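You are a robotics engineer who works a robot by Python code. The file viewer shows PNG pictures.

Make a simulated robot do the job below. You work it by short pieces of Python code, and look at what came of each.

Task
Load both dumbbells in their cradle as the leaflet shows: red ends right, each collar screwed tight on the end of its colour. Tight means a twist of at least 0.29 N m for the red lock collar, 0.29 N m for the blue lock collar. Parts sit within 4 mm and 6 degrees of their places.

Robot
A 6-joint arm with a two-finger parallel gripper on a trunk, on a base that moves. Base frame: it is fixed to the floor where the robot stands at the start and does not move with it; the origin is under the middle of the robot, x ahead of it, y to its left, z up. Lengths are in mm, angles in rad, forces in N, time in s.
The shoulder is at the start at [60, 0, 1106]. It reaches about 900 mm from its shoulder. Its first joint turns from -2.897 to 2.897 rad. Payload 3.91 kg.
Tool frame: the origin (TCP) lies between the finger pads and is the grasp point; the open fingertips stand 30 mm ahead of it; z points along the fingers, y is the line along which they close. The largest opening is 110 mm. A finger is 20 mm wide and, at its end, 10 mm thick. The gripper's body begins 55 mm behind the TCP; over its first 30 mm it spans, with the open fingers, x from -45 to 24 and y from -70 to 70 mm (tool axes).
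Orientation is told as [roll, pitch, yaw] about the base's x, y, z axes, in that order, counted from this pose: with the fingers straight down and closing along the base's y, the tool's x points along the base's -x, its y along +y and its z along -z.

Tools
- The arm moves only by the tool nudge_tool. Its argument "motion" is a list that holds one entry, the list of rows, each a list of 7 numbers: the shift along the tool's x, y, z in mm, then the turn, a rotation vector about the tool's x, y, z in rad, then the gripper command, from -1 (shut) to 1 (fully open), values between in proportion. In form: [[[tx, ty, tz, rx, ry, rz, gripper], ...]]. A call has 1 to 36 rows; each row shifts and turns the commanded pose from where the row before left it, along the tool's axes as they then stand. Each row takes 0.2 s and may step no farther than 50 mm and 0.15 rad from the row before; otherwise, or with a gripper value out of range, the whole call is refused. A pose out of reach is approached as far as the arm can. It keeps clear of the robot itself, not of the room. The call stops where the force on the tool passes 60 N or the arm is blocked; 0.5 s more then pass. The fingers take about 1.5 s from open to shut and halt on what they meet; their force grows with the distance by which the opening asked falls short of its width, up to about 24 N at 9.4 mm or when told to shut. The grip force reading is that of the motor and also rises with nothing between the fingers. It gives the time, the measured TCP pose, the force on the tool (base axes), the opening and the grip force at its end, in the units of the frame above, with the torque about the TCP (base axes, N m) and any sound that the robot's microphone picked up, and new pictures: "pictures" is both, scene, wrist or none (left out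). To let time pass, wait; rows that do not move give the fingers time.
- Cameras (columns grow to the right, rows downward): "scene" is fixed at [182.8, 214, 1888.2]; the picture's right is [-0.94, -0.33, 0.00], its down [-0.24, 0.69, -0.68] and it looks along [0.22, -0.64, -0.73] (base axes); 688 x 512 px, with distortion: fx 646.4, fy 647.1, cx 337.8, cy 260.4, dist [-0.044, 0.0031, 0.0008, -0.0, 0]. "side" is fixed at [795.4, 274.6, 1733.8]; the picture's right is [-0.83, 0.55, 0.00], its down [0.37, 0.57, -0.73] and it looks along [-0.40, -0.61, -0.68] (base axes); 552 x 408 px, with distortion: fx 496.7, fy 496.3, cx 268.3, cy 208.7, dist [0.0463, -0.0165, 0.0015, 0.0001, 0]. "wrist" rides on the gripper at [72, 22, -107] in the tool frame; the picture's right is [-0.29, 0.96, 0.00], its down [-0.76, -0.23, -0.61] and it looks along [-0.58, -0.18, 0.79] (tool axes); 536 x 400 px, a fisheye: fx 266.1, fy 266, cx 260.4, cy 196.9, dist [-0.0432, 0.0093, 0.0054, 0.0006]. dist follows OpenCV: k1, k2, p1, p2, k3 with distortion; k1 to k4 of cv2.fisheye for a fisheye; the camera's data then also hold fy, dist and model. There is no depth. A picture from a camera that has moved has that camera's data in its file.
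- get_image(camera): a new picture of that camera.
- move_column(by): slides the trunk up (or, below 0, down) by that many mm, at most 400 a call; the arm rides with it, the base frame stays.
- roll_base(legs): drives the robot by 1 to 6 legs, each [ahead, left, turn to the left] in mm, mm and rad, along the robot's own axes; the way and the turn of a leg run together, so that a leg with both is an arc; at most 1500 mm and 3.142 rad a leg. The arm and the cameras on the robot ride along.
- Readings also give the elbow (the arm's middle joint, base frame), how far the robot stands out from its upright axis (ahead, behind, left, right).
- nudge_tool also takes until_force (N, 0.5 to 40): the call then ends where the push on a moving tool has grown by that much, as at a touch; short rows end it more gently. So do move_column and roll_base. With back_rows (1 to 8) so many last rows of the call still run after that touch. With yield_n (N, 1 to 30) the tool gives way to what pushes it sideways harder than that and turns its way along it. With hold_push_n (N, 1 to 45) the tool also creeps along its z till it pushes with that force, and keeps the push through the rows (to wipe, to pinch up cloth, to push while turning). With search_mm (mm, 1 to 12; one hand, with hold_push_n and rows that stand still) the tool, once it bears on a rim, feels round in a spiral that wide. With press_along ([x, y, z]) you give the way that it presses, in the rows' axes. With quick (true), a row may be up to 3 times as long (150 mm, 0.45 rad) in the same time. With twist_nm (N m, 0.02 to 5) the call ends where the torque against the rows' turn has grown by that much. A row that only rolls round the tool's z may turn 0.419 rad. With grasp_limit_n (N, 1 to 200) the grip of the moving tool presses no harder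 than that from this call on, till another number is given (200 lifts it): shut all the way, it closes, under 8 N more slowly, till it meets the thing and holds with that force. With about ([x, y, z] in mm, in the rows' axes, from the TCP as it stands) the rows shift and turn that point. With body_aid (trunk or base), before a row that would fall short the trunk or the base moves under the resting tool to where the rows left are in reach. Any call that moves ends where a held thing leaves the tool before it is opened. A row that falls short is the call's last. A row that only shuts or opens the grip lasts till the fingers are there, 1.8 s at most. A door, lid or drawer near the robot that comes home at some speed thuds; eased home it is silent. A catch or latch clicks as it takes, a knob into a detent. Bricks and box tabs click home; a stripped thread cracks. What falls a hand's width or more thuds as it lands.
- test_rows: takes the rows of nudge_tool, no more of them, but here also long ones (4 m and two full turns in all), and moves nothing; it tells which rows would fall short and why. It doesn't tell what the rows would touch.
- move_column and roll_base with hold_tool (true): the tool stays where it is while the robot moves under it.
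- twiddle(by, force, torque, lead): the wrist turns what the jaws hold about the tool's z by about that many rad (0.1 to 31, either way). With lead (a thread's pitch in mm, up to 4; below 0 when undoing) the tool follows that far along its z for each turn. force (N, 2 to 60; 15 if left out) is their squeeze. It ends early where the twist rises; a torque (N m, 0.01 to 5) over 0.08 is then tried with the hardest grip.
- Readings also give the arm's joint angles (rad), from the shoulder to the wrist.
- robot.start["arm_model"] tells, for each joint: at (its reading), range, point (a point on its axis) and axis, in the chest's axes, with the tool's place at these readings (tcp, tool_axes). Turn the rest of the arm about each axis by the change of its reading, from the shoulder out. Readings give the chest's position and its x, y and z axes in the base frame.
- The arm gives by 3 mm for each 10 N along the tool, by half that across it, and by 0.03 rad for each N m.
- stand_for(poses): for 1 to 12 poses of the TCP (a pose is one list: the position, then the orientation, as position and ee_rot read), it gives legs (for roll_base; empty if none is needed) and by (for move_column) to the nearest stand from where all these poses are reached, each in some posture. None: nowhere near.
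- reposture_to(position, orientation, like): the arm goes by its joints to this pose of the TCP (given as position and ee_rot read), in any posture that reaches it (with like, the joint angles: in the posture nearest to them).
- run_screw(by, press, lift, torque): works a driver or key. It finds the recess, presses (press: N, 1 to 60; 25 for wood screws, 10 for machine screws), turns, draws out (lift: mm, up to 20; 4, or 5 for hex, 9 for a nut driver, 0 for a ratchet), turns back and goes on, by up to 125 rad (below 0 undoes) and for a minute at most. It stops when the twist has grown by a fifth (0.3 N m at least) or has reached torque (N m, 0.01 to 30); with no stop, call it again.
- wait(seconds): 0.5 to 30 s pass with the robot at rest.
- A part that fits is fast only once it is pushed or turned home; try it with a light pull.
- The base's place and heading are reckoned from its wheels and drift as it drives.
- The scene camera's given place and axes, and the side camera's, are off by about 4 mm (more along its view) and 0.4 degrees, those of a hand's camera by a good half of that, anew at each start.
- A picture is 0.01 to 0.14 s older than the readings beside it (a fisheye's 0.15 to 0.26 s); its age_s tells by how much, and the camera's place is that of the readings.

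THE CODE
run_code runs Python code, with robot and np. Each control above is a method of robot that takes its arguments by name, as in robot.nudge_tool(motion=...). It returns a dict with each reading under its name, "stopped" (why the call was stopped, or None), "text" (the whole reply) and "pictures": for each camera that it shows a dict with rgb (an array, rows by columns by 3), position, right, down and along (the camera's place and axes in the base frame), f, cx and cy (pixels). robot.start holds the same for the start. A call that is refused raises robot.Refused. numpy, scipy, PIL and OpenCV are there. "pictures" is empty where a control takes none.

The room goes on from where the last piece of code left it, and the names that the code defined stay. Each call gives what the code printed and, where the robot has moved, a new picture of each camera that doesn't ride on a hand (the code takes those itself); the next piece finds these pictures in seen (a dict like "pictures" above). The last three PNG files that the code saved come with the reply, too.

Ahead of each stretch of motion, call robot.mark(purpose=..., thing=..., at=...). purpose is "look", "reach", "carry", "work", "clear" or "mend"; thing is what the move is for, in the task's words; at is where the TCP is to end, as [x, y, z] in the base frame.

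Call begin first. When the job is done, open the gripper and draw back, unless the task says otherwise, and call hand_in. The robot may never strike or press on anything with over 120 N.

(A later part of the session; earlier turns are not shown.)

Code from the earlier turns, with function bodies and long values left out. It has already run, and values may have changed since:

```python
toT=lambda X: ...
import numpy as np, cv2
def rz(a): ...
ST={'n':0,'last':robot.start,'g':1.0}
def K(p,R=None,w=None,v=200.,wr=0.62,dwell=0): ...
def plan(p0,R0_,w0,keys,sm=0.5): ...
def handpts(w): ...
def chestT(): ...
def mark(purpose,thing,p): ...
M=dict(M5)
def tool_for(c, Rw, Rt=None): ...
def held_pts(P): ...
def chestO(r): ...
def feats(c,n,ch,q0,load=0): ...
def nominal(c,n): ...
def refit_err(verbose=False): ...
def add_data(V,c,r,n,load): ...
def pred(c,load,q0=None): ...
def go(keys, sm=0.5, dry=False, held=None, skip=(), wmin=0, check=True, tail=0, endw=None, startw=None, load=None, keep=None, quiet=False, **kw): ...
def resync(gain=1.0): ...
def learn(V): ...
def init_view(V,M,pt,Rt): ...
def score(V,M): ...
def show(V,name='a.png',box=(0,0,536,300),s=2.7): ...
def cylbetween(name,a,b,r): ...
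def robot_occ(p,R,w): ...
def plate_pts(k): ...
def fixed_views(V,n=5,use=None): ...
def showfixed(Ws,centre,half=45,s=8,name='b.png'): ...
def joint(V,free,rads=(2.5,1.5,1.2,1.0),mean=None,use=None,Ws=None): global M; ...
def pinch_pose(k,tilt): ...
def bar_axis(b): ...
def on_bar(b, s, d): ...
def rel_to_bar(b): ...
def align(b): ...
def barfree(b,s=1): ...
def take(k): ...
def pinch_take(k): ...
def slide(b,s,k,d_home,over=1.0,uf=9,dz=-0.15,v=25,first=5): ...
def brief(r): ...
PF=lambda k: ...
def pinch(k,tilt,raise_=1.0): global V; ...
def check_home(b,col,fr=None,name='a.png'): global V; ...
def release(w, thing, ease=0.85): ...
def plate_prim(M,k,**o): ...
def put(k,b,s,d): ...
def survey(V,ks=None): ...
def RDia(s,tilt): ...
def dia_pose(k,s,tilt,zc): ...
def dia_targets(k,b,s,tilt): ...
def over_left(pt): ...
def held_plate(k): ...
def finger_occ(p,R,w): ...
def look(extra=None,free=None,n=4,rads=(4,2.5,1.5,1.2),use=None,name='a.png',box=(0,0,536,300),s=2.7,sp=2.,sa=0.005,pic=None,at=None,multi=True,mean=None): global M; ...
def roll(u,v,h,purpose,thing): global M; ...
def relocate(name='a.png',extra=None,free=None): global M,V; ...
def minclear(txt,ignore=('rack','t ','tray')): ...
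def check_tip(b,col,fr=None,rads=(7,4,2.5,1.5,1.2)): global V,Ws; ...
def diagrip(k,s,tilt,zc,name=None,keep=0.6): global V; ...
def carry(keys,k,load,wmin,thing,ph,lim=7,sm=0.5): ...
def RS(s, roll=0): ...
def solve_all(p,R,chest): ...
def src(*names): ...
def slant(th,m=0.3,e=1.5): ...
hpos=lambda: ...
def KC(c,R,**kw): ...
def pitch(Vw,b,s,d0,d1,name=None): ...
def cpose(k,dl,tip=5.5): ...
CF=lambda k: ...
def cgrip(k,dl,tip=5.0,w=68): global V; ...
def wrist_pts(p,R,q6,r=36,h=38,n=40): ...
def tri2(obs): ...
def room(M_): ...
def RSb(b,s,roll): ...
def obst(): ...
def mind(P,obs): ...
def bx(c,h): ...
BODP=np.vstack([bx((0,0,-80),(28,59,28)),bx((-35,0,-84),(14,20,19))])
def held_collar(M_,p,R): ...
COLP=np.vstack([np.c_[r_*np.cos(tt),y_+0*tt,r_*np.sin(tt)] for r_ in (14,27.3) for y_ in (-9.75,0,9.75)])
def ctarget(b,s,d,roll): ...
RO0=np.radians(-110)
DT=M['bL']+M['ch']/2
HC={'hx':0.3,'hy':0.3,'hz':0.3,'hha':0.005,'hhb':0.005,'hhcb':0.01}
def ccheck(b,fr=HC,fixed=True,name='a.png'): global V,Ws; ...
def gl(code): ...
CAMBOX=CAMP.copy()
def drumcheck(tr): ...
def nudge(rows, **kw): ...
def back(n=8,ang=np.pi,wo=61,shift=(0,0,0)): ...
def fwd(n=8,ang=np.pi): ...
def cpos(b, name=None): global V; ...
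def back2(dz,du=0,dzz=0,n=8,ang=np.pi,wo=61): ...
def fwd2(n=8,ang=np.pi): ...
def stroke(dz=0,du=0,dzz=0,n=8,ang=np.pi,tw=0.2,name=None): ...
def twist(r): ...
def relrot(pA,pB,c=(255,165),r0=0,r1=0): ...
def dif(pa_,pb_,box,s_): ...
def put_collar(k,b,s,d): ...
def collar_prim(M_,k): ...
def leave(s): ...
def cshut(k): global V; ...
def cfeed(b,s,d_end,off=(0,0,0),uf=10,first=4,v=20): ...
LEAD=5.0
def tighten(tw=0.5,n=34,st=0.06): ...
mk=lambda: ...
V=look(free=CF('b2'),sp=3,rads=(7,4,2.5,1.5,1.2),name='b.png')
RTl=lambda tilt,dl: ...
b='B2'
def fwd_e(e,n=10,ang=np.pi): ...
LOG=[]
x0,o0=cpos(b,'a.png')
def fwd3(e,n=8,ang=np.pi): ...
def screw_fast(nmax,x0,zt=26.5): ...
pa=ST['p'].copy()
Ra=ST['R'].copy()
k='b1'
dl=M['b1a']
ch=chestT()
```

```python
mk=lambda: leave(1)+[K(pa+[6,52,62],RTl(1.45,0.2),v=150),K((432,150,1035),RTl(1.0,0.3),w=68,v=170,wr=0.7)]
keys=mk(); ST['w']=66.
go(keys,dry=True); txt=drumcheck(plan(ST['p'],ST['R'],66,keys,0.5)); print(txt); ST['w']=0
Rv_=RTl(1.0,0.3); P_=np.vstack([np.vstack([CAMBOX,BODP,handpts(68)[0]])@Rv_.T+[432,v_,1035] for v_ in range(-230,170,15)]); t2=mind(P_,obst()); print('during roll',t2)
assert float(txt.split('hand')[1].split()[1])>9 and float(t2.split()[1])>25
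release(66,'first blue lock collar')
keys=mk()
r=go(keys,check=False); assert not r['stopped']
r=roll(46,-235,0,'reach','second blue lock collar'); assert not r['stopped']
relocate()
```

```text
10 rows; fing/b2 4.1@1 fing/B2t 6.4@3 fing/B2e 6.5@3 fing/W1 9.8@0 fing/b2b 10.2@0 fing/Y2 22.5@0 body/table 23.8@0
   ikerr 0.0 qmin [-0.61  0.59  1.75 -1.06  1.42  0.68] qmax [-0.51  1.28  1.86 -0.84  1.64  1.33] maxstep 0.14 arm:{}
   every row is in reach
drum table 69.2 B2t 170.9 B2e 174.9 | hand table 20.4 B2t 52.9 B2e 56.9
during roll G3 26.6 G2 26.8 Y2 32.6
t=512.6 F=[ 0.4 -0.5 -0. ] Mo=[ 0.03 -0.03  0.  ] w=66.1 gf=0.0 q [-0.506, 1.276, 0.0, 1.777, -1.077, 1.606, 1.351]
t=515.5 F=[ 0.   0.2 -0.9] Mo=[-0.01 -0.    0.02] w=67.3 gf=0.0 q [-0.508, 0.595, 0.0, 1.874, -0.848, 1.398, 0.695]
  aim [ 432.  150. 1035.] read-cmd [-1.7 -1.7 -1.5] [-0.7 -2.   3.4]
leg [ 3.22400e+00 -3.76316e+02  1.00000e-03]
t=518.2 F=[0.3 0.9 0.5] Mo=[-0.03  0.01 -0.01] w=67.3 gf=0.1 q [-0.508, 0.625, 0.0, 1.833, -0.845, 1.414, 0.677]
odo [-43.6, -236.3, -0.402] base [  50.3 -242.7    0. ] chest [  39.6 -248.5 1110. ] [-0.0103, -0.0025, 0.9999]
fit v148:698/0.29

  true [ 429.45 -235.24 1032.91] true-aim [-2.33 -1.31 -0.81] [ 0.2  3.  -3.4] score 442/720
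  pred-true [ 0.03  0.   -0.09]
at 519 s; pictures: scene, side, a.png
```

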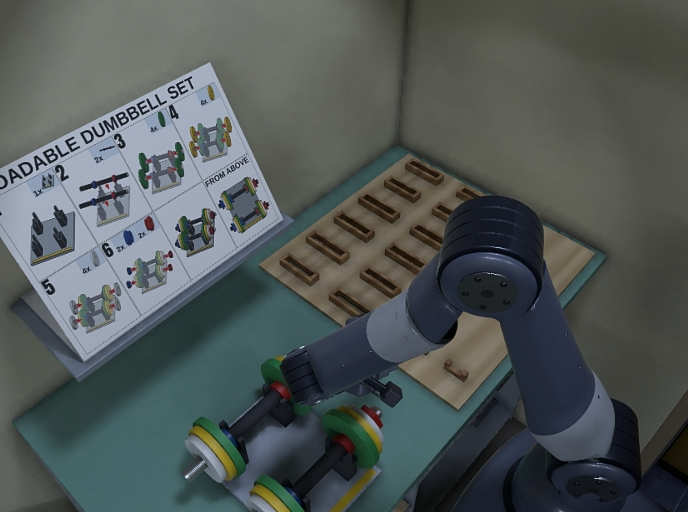

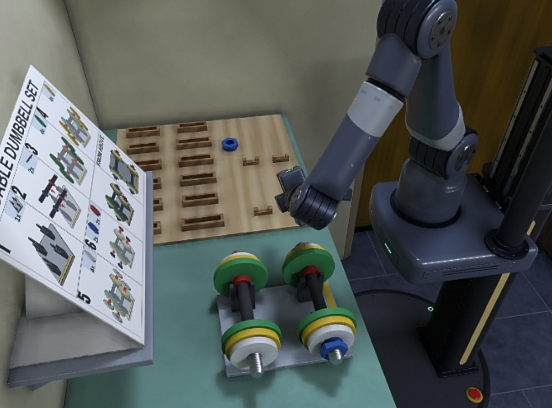

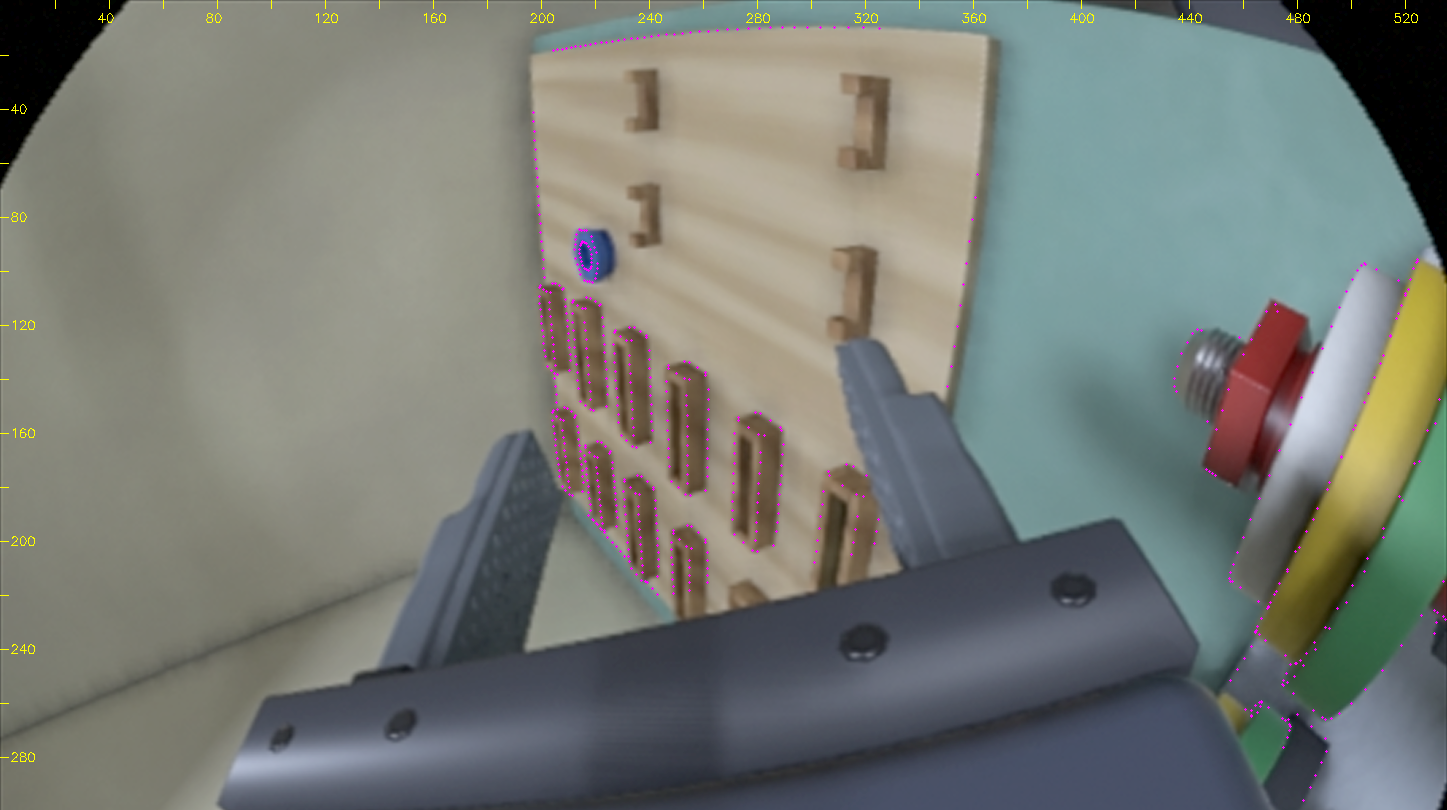

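```python
tg,Rg=cpose(k,M['b1a']); hv=tg+[0,0,48]
keys=[K((480,-500,990),RTl(0.35,0.55),v=225,wr=0.7),K(hv+[-6,40,30],Rg,v=215,wr=0.7),K(hv,v=90)]
go(keys,dry=True); txt=drumcheck(plan(ST['p'],ST['R'],68,keys,0.5)); print(txt)
assert float(txt.split('hand')[1].split()[1])>15
mark('reach','second blue lock collar',tg)
r=go(keys,check=False); assert not r['stopped']
V=look(free=CF('b1'),sp=3,rads=(7,4,2.5,1.5,1.2),name='b.png'); learn(V)
x=cgrip('b1',M['b1a'])
assert abs(x[0])<2 and abs(x[1])<4 and 22<x[2]<28.5
cshut('b1')
```

```text
16 rows; fing/b1 34.7@15 fing/rack 40.7@15 fing/b1b 45.4@15 fing/tray 53.5@15 body/G2 67.3@0 body/Y4 67.6@0 body/W2 72.1@0
   ikerr 0.0 qmin [-0.48  0.5   0.77 -0.9   0.76 -1.48] qmax [ 0.84  1.19  1.92 -0.01  1.38  0.65] maxstep 0.30 arm:{}
   every row is in reach
drum wallR 136.2 G2 150.2 Y4 158.6 | hand Y4 63.7 G2 63.8 W2 68.0
t=522.9 F=[-0.6  0.5 -0.4] Mo=[-0.01 -0.01  0.04] w=67.3 gf=0.0 q [0.822, 1.183, 0.0, 0.782, -0.014, 1.173, -1.464]
  aim [ 519.1 -713.7  907.7] read-cmd [2.4 1.5 2.5] [-1.4 -3.6 -3.2]
fit v149:306/0.22
b1u=518.80(0.12) b1v=-713.28(0.16) b1a=0.6465(0.0115)
  true [ 519.08 -714.04  909.38] true-aim [-0.03 -0.37  1.66] [-1.2 -3.8 -2.4] score 209/319
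t=524.5 F=[ 0.5 -0.1 -0.2] Mo=[-0.01  0.01  0.01] w=67.3 gf=0.0 q [0.824, 1.264, 0.0, 0.782, -0.014, 1.093, -1.463]
  aim [ 518.8 -713.3  859.2] read-cmd [3.1 1.  0.4] [-2.1 -6.4 -4. ]
fit v150:196/0.21
b1u=518.97(0.14) b1v=-713.17(0.16) b1a=0.6426(0.0095)
  true [ 519.25 -713.15  859.  ] true-aim [ 0.44  0.12 -0.22] [-2.1 -2.2 -2.5] score 136/197
collar in tool [ 0.25  0.22 25.03]
t=525.7 F=[-0.   0.1  0.3] Mo=[ 0.01 -0.01 -0.03] w=46.4 gf=23.7 q [0.824, 1.264, 0.0, 0.782, -0.012, 1.093, -1.464]
fit v151:190/0.21
b1u=519.12(0.16) b1v=-713.35(0.24) b1a=0.6306(0.0103)
  true [ 519.26 -712.61  859.12] true-aim [0.01 0.54 0.12] [ 0.   0.6 -0.5] score 130/192
in hand [ 0.55 -0.45 25.15]
at 526 s; pictures: scene, side, b.png, a.png
```

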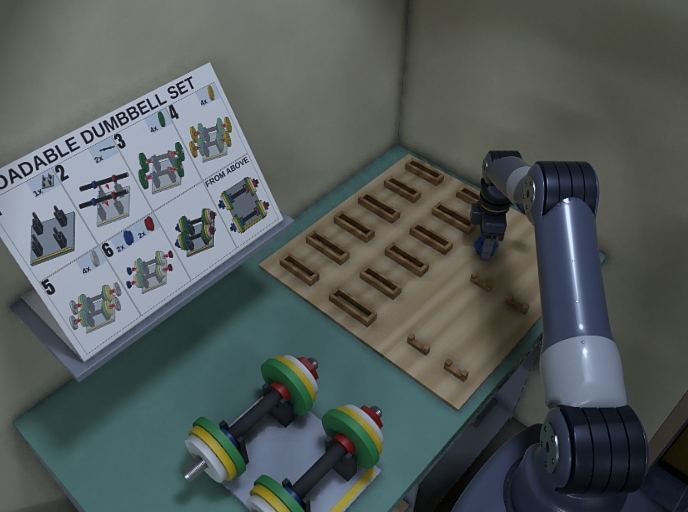

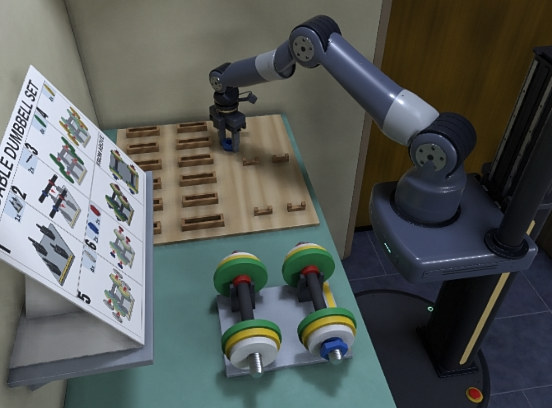

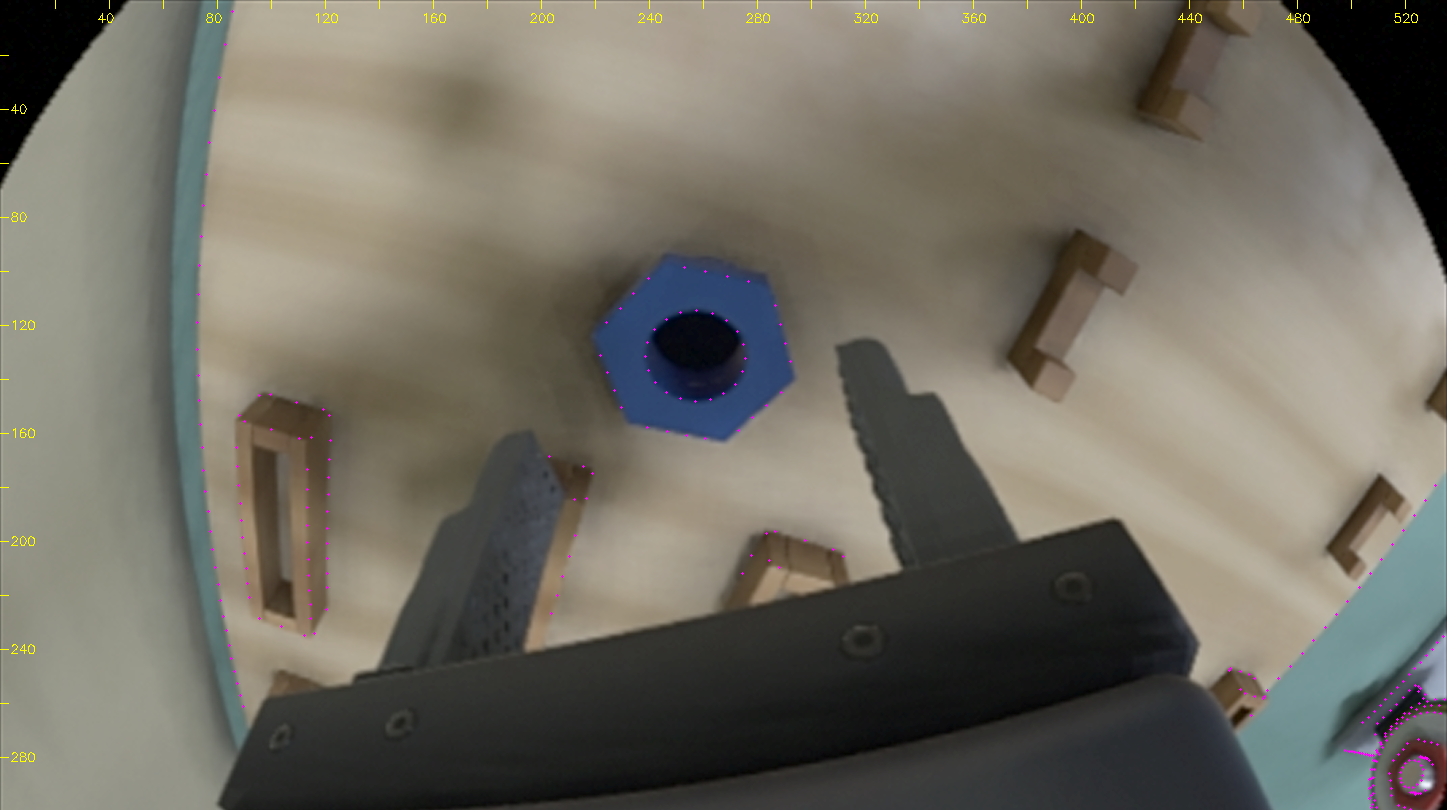

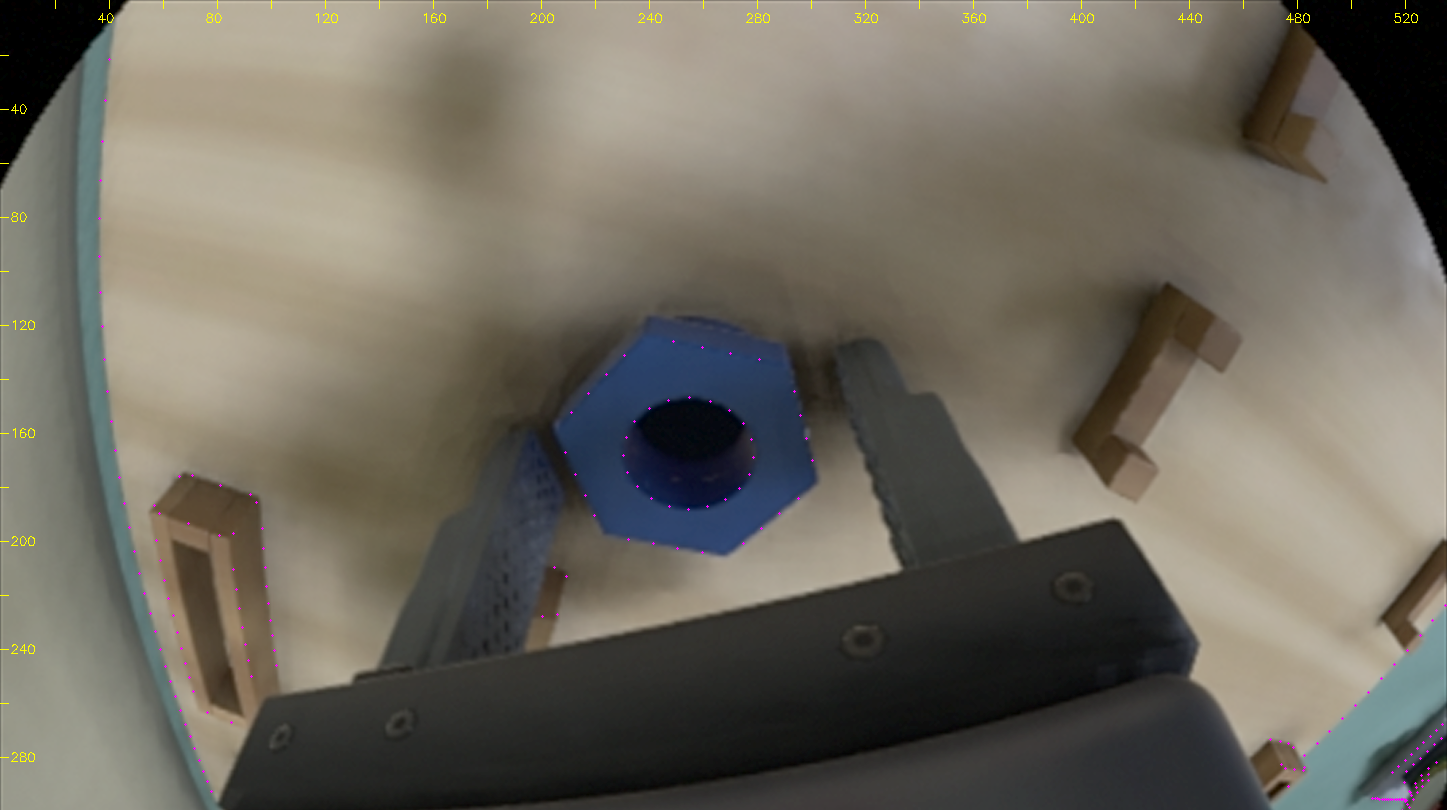

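```python
b='B1'; s=1
pa=ST['p'].copy(); dl0=M['b1a']
keys=[K(pa+[0,6,42],v=90),K(pa+[0,80,100],RTl(0.08,dl0+0.4),v=180,wr=0.7),K((525,-480,1015),RTl(0.55,1.85),v=180,wr=0.7),K((535,-298,1045),RTl(1.15,2.95),v=180,wr=0.7)]
go(keys,sm=0.6,dry=True,held=held_pts(COLP),wmin=47,load=1.5)
txt=drumcheck(plan(ST['p'],ST['R'],ST['w'],keys,0.6)); print(txt)
Rv_=RTl(1.15,2.95); P_=np.vstack([np.vstack([CAMBOX,BODP,held_pts(COLP)])@Rv_.T+[535,v_,1045] for v_ in range(-298,170,15)]); t2=mind(P_,obst()); print('during roll',t2)
assert float(txt.split('hand')[1].split()[1])>15 and float(txt.split()[2])>15 and float(t2.split()[1])>30
pt,Rt=ctarget(b,s,DT+8,RO0)
mark('carry','second blue lock collar',pt)
r=go(keys,sm=0.6,check=False,load=1.5); assert not r['stopped']
r=roll(44,205,0,'carry','second blue lock collar'); assert not r['stopped']
relocate(extra=held_collar,free=HC)
```

```text
24 rows; fing/tray 8.1@0 fing/table 16.1@0 fing/rack 27.2@0 held/tray 35.5@3 held/rack 38.1@3 held/table 43.5@3 fing/supp 54.1@0
   ikerr 0.0 qmin [-0.3   0.65  0.77 -1.07  0.9  -2.14] qmax [ 0.84  1.26  1.58 -0.01  1.49 -1.47] maxstep 0.10 arm:{}
   every row is in reach
drum G1 127.9 Y3 135.4 wallR 138.2 | hand rack 71.8 supp 73.7 tray 90.1
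during roll G1 52.2 G4 52.3 Y3 58.3
t=531.0 F=[-0.1  0.8 -1.1] Mo=[ 0.02 -0.01  0.  ] w=46.4 gf=23.8 q [-0.309, 0.798, 0.0, 1.562, -1.072, 1.482, -2.128]
  aim [ 535. -298. 1045.] read-cmd [1.3 1.9 1.1] [-5.1  0.6 -1.2]
leg [-6.54500e+00  4.47274e+02  2.00000e-03]
t=533.7 F=[ 0.2 -0.1 -1.4] Mo=[0.05 0.02 0.02] w=46.4 gf=24.0 q [-0.3, 0.771, 0.0, 1.597, -1.075, 1.464, -2.115]
odo [125.7, 179.9, -0.39] base [ 43.9 206.6   0. ] chest [  43.9  207.5 1109.6] [0.001, 0.0001, 1.0]
fit v152:760/0.31
hx=2.07(0.13) hy=0.25(0.09) hz=25.98(0.21) hha=0.0058(0.0041) hhb=-0.0004(0.0044) hhcb=0.0014(0.0071)
  true [ 536.04  157.06 1047.7 ] true-aim [3.16 3.66 3.06] [  0.2   6.3 -11.3] score 456/774
  pred-true [-0.04 -0.04 -0.43]
at 534 s; pictures: scene, side, a.png
```

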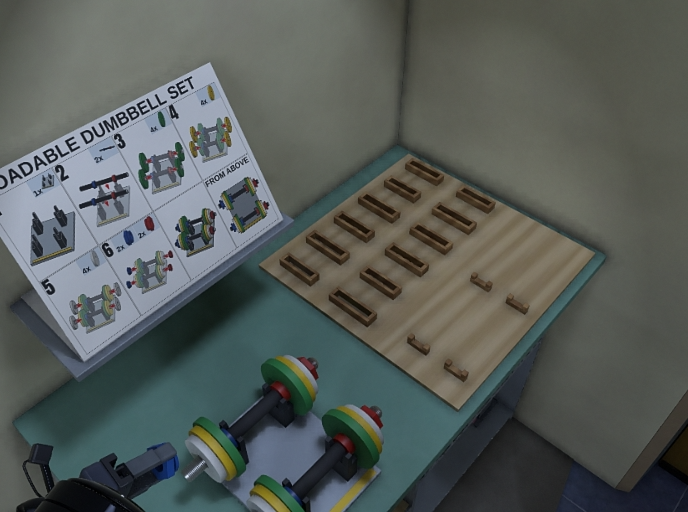

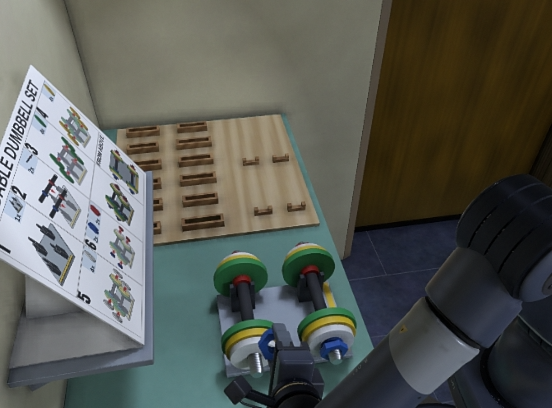

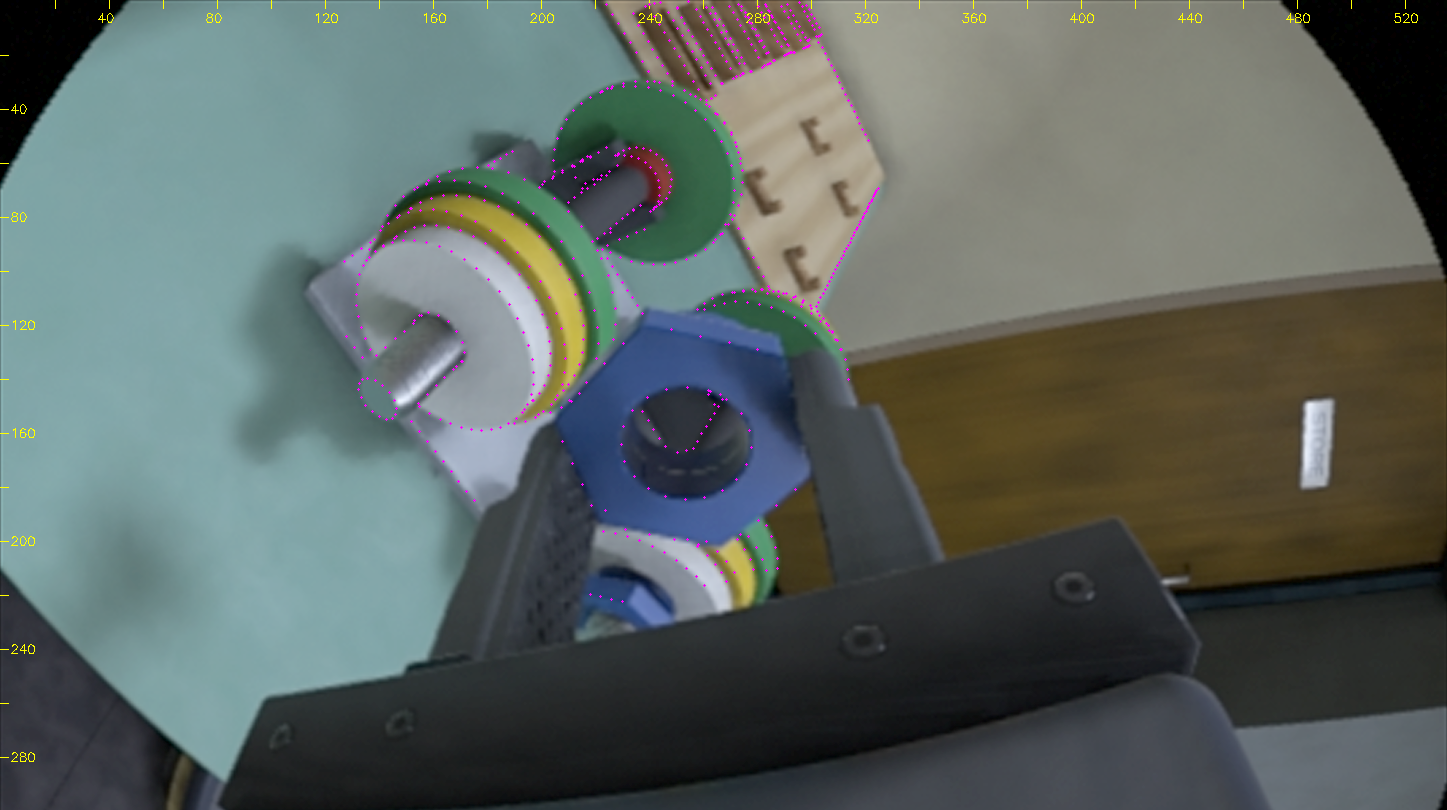

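```python
M['hz']=25.2
V=look(extra=held_collar,free={**HC,'hx':2,'hz':0.7,'hhb':0.02,'hha':0.02},name=None)
pt,Rt=ctarget(b,s,DT+9,RO0); print(pt)
keys=[K(pt+[0,14,32],Rt,v=125,wr=0.65),K(pt+[0,9,3],v=80),K(pt,v=35)]
go(keys,sm=0.5,dry=True,held=held_pts(COLP),wmin=47,load=1.5)
txt=drumcheck(plan(ST['p'],ST['R'],ST['w'],keys,0.5)); print(txt)
assert float(txt.split('hand')[1].split()[1])>9
r=go(keys,sm=0.5,check=False,load=1.5); assert not r['stopped']
ccheck(b,{**HC,'hx':0.7}); learn(V)
print(robot.test_rows(motion=[[[0,0,25,0,0,0,-1]]+fwd(8)+[[0,0,20,0,0,0.4,-1]]+fwd(8,-np.pi-0.4)])['text'])
```

```text
fit v153:759/0.30
hx=2.47(0.27) hy=0.47(0.12) hz=25.45(0.39) hha=-0.0010(0.0089) hhb=0.0007(0.0081) hhcb=0.0017(0.0071)
  true [ 536.06  157.05 1047.72] true-aim [ 0.02 -0.01  0.02] [0.1 0.2 0. ] score 459/772
[561.41363915 149.54468329 899.38497522]
11 rows; held/B1t 10.1@10 held/B1e 13.1@10 fing/B1t 19.7@10 fing/B1e 21.1@10 body/table 22.2@10 fing/table 43.1@10 held/W3 47.8@10
   ikerr 0.0 qmin [-0.33  0.79  1.29 -1.28  1.49 -2.41] qmax [-0.3   1.35  1.56 -1.07  1.73 -2.15] maxstep 0.10 arm:{}
   every row is in reach
drum table 96.0 B1t 214.2 B1e 218.2 | hand table 18.3 B1t 96.2 B1e 100.2
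t=537.5 F=[ 0.   0.2 -1.2] Mo=[0.03 0.03 0.  ] w=46.4 gf=24.0 q [-0.302, 1.351, 0.0, 1.328, -1.293, 1.696, -2.361]
  aim [561.4 149.5 899.4] read-cmd [-0.6 -1.4 -1.4] [2.  2.  5.6]
fit v154:497/0.31
hx=2.53(0.14) hy=0.33(0.09) hz=25.22(0.22) hha=0.0040(0.0042) hhb=0.0019(0.0044) hhcb=0.0045(0.0071) B1u=561.31(0.12) B1v=-45.25(0.23) B1z=899.56(0.12) B1a=-0.0011(0.0009) B1b=0.0034(0.0008)
  true [558.13 148.12 897.85] true-aim [-3.29 -1.43 -1.53] [ 8.8 -1.8  8. ] score 294/512
  held rel. to bar: du -0.98 along 168.13 dz -3.16; axis lean u 0.0046 z 0.0037
fit v154:494/0.32 v154scene:1593/0.14 v154side:1363/0.16
hx=2.15(0.10) hy=0.32(0.08) hz=25.84(0.12) hha=0.0088(0.0041) hhb=0.0034(0.0042) hhcb=0.0047(0.0073) B1u=561.19(0.05) B1v=-45.79(0.05) B1z=899.39(0.08) B1a=0.0004(0.0004) B1b=0.0039(0.0005)
  true [557.88 147.93 897.73] shift [-0.24 -0.18 -0.12]
  held rel. to bar: du -1.19 along 167.87 dz -3.07; axis lean u 0.0095 z 0.0001
every row is in reach
at 537 s; pictures: scene, side, b.png, a.png
```

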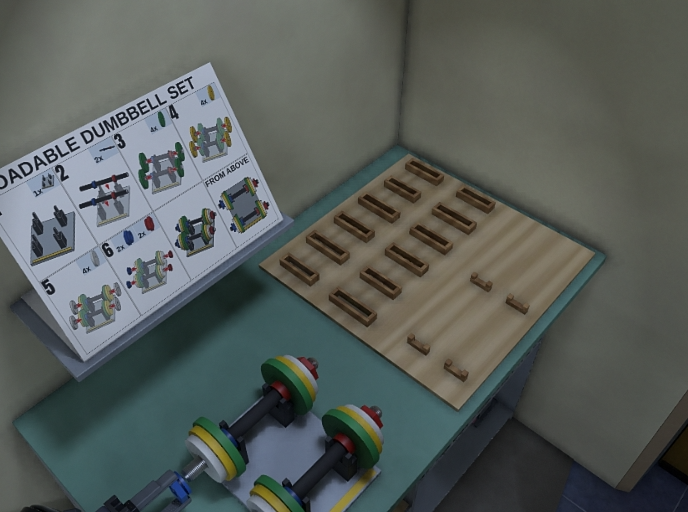

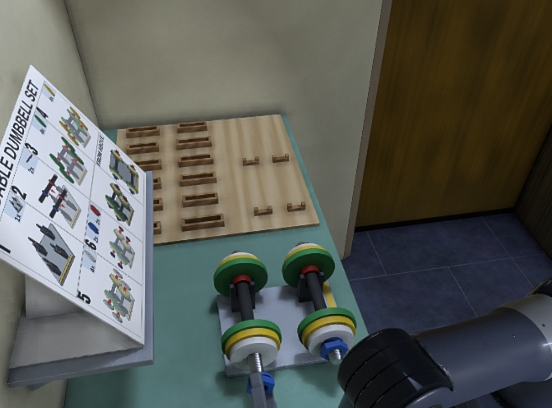

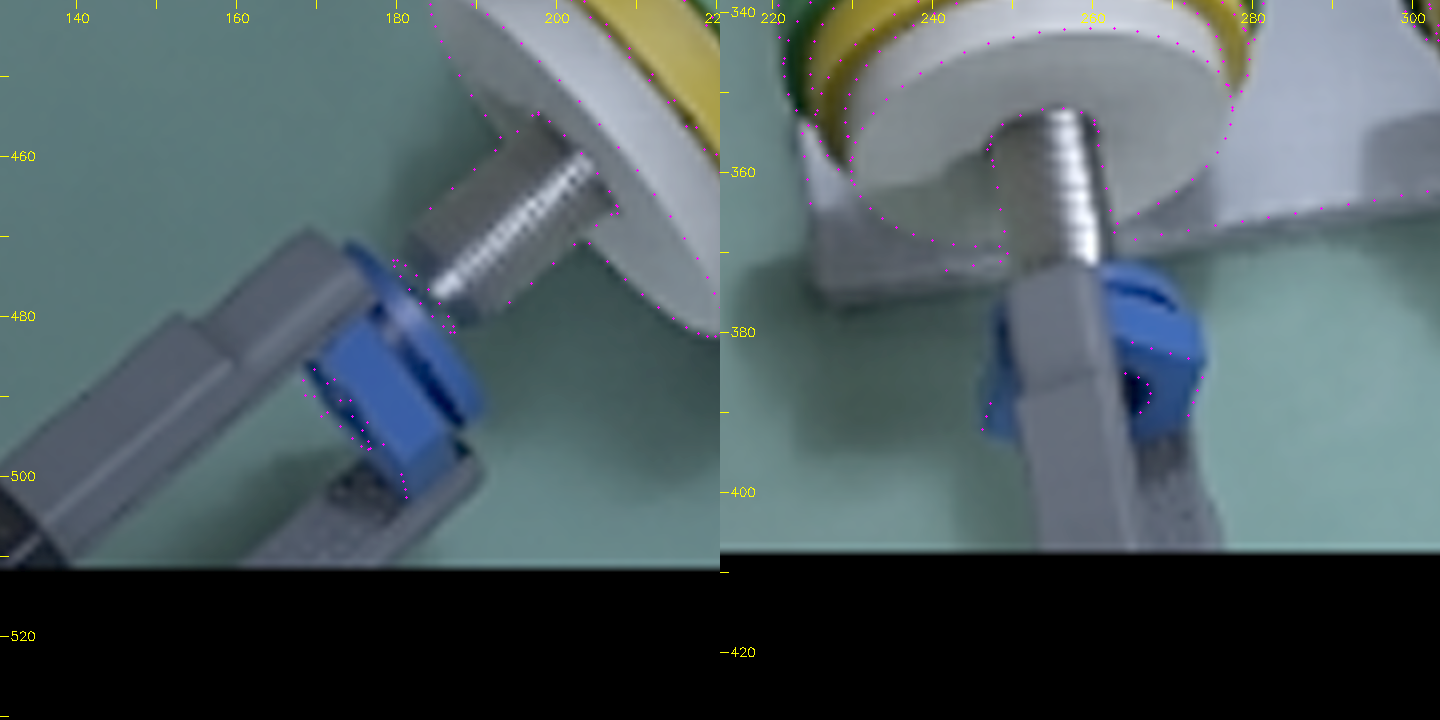

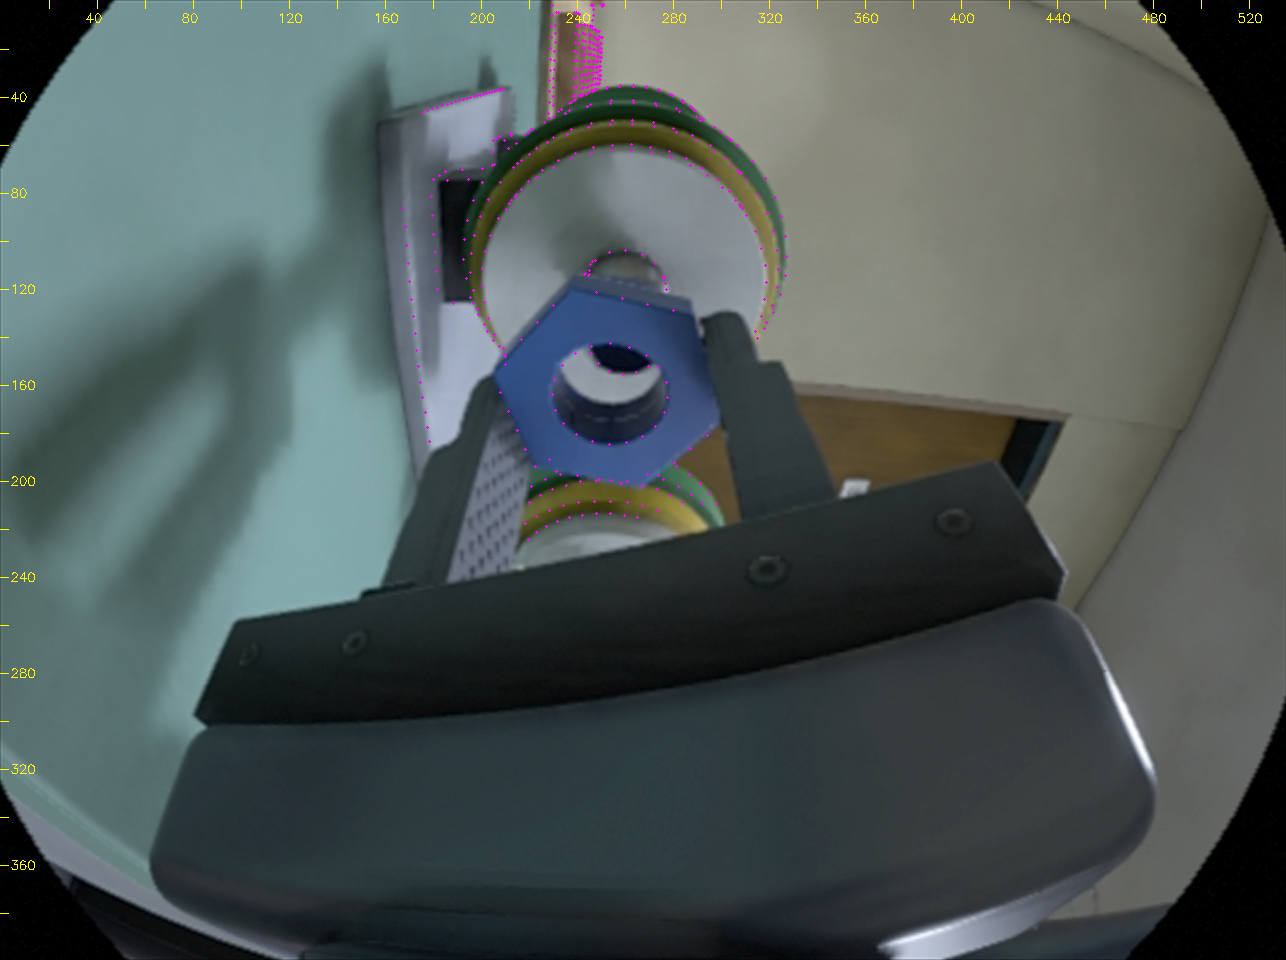

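```python
r=cfeed(b,s,136.5,off=np.array([-0.9,0,0.2]),first=4)
M['cd']=141.4; x,o=cpos(b,'a.png')
```

```text
held rel. to bar: du -1.19 along 167.87 dz -3.07; axis lean u 0.0095 z 0.0001
t=540.0 F=[ 3.4  1.8 -4.1] Mo=[0.13 0.02 0.17] w=46.4 gf=23.9 q [-0.257, 1.333, 0.0, 1.358, -1.34, 1.667, -2.351]
  >> stopped in row 10: the force on the tool changed by as much as was asked; the commanded pose now lies on the row's line, as far along as the tool got
  aim [557.9 123.7 900.9] read-cmd [ 1.3  0.  -1.1] [ 4.5 -1.1  3.1]
fit v155:467/0.33
cd=143.54(0.15) hhcb=0.0006(0.0090)
  true [558.83 123.63 901.1 ] true-aim [ 0.91 -0.03  0.18] [ 2.9  0.3 -3.7] score 270/486
   collar d 143.54 in tool [ 2.35  0.06 25.9 ] tool off axis u -2.30 z 1.04 along 169.42 lean [ 0.0026 -0.0114]
at 540 s; pictures: scene, side, a.png
```

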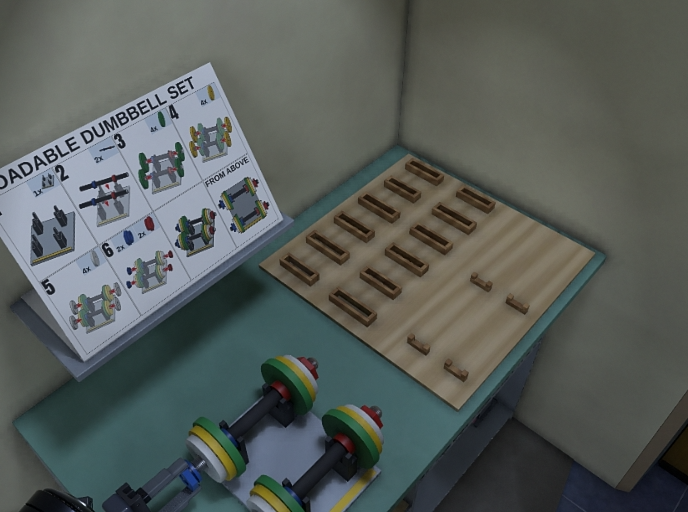

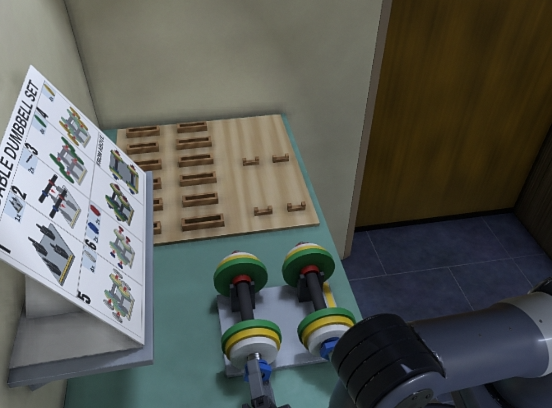

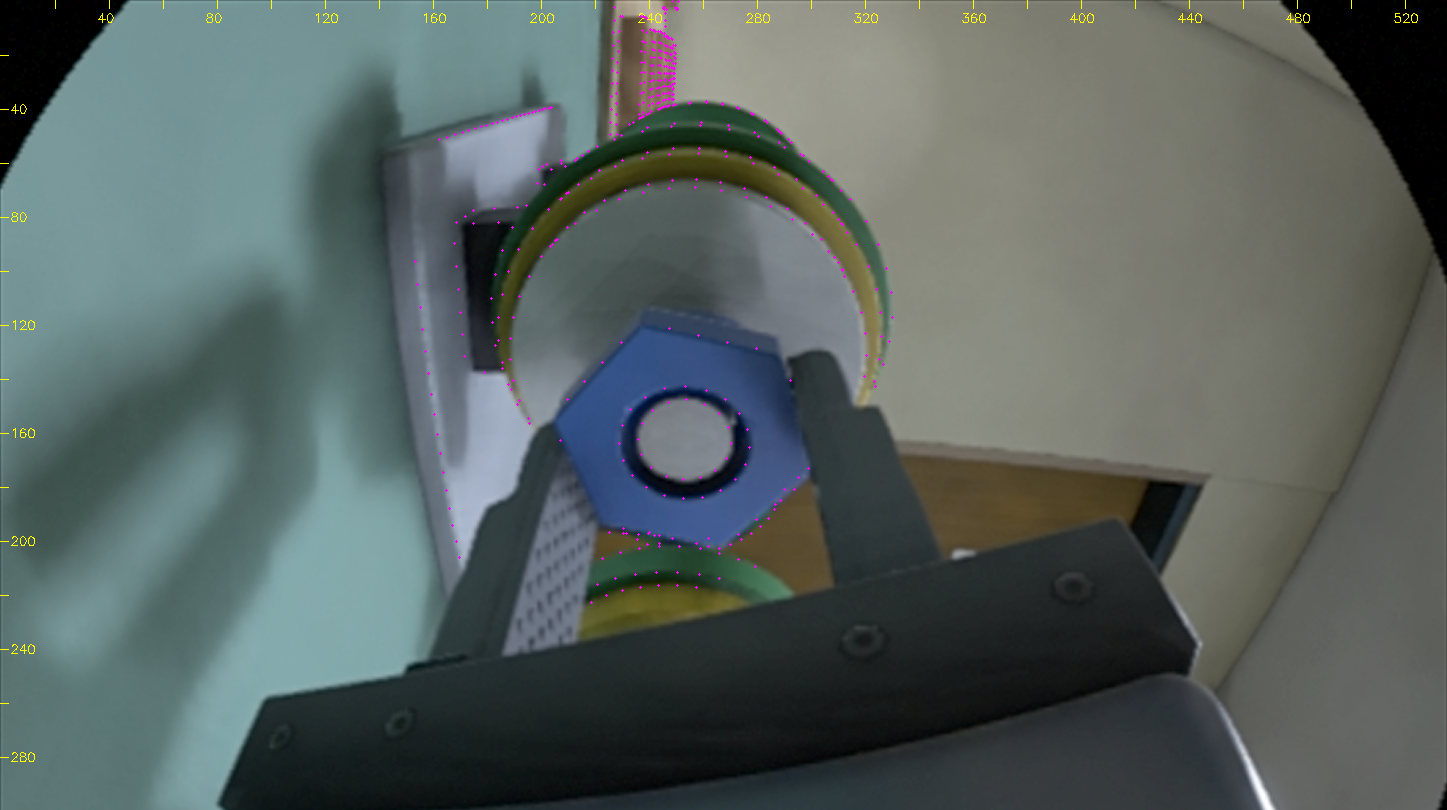

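```python
LOG=[]
mark('work','second blue lock collar',tool_for(on_bar(b,s,122.6),None,ST['R'])[0])
ST['load']=0
r=nudge(fwd_e((2.7,0.1)),hold_push_n=4,twist_nm=0.2); M['cd']-=2.5; x1,o1=cpos(b); assert not r['stopped']
Fl=toT(r['force'])
r=nudge(back2(-1.3,du=float(np.clip(-o1[0]-0.3+0.1*Fl[0],-3.2,3.2)),dzz=float(np.clip(-o1[2]+0.1*Fl[2],-1.5,1.5)))); x0,o0=cpos(b,'a.png')
```

```text
t=542.5 F=[ 6.3  2.7 -6.6] Mo=[-0.19  0.04  0.17] w=46.4 gf=24.1 q [-0.248, 1.347, 0.0, 1.342, -1.36, 1.672, 0.778]
fit v156:305/0.27
cd=140.21(0.14) hhcb=-0.0024(0.0121)
  true [562.91 120.82 899.25] true-aim [-0.   -0.77  0.05] [ 3.6 13.9 -6.2] score 191/320
   collar d 140.21 in tool [2.210e+00 1.000e-02 2.637e+01] tool off axis u 1.78 z -0.80 along 166.60 lean [0.0107 0.0004]
t=546.2 F=[1.8 1.2 1.7] Mo=[0.06 0.01 0.  ] w=46.4 gf=23.7 q [-0.25, 1.344, 0.0, 1.346, -1.347, 1.674, -2.356]
fit v157:457/0.34
cd=141.22(0.15) hhcb=-0.0013(0.0108)
  true [560.9  121.89 900.11] true-aim [-0.55 -0.23  0.72] [  3.7 -22.1  -8.8] score 264/481
   collar d 141.22 in tool [ 0.16  0.08 26.45] tool off axis u -0.23 z 0.06 along 167.68 lean [ 0.002  -0.0031]
at 546 s; pictures: scene, side, a.png
```

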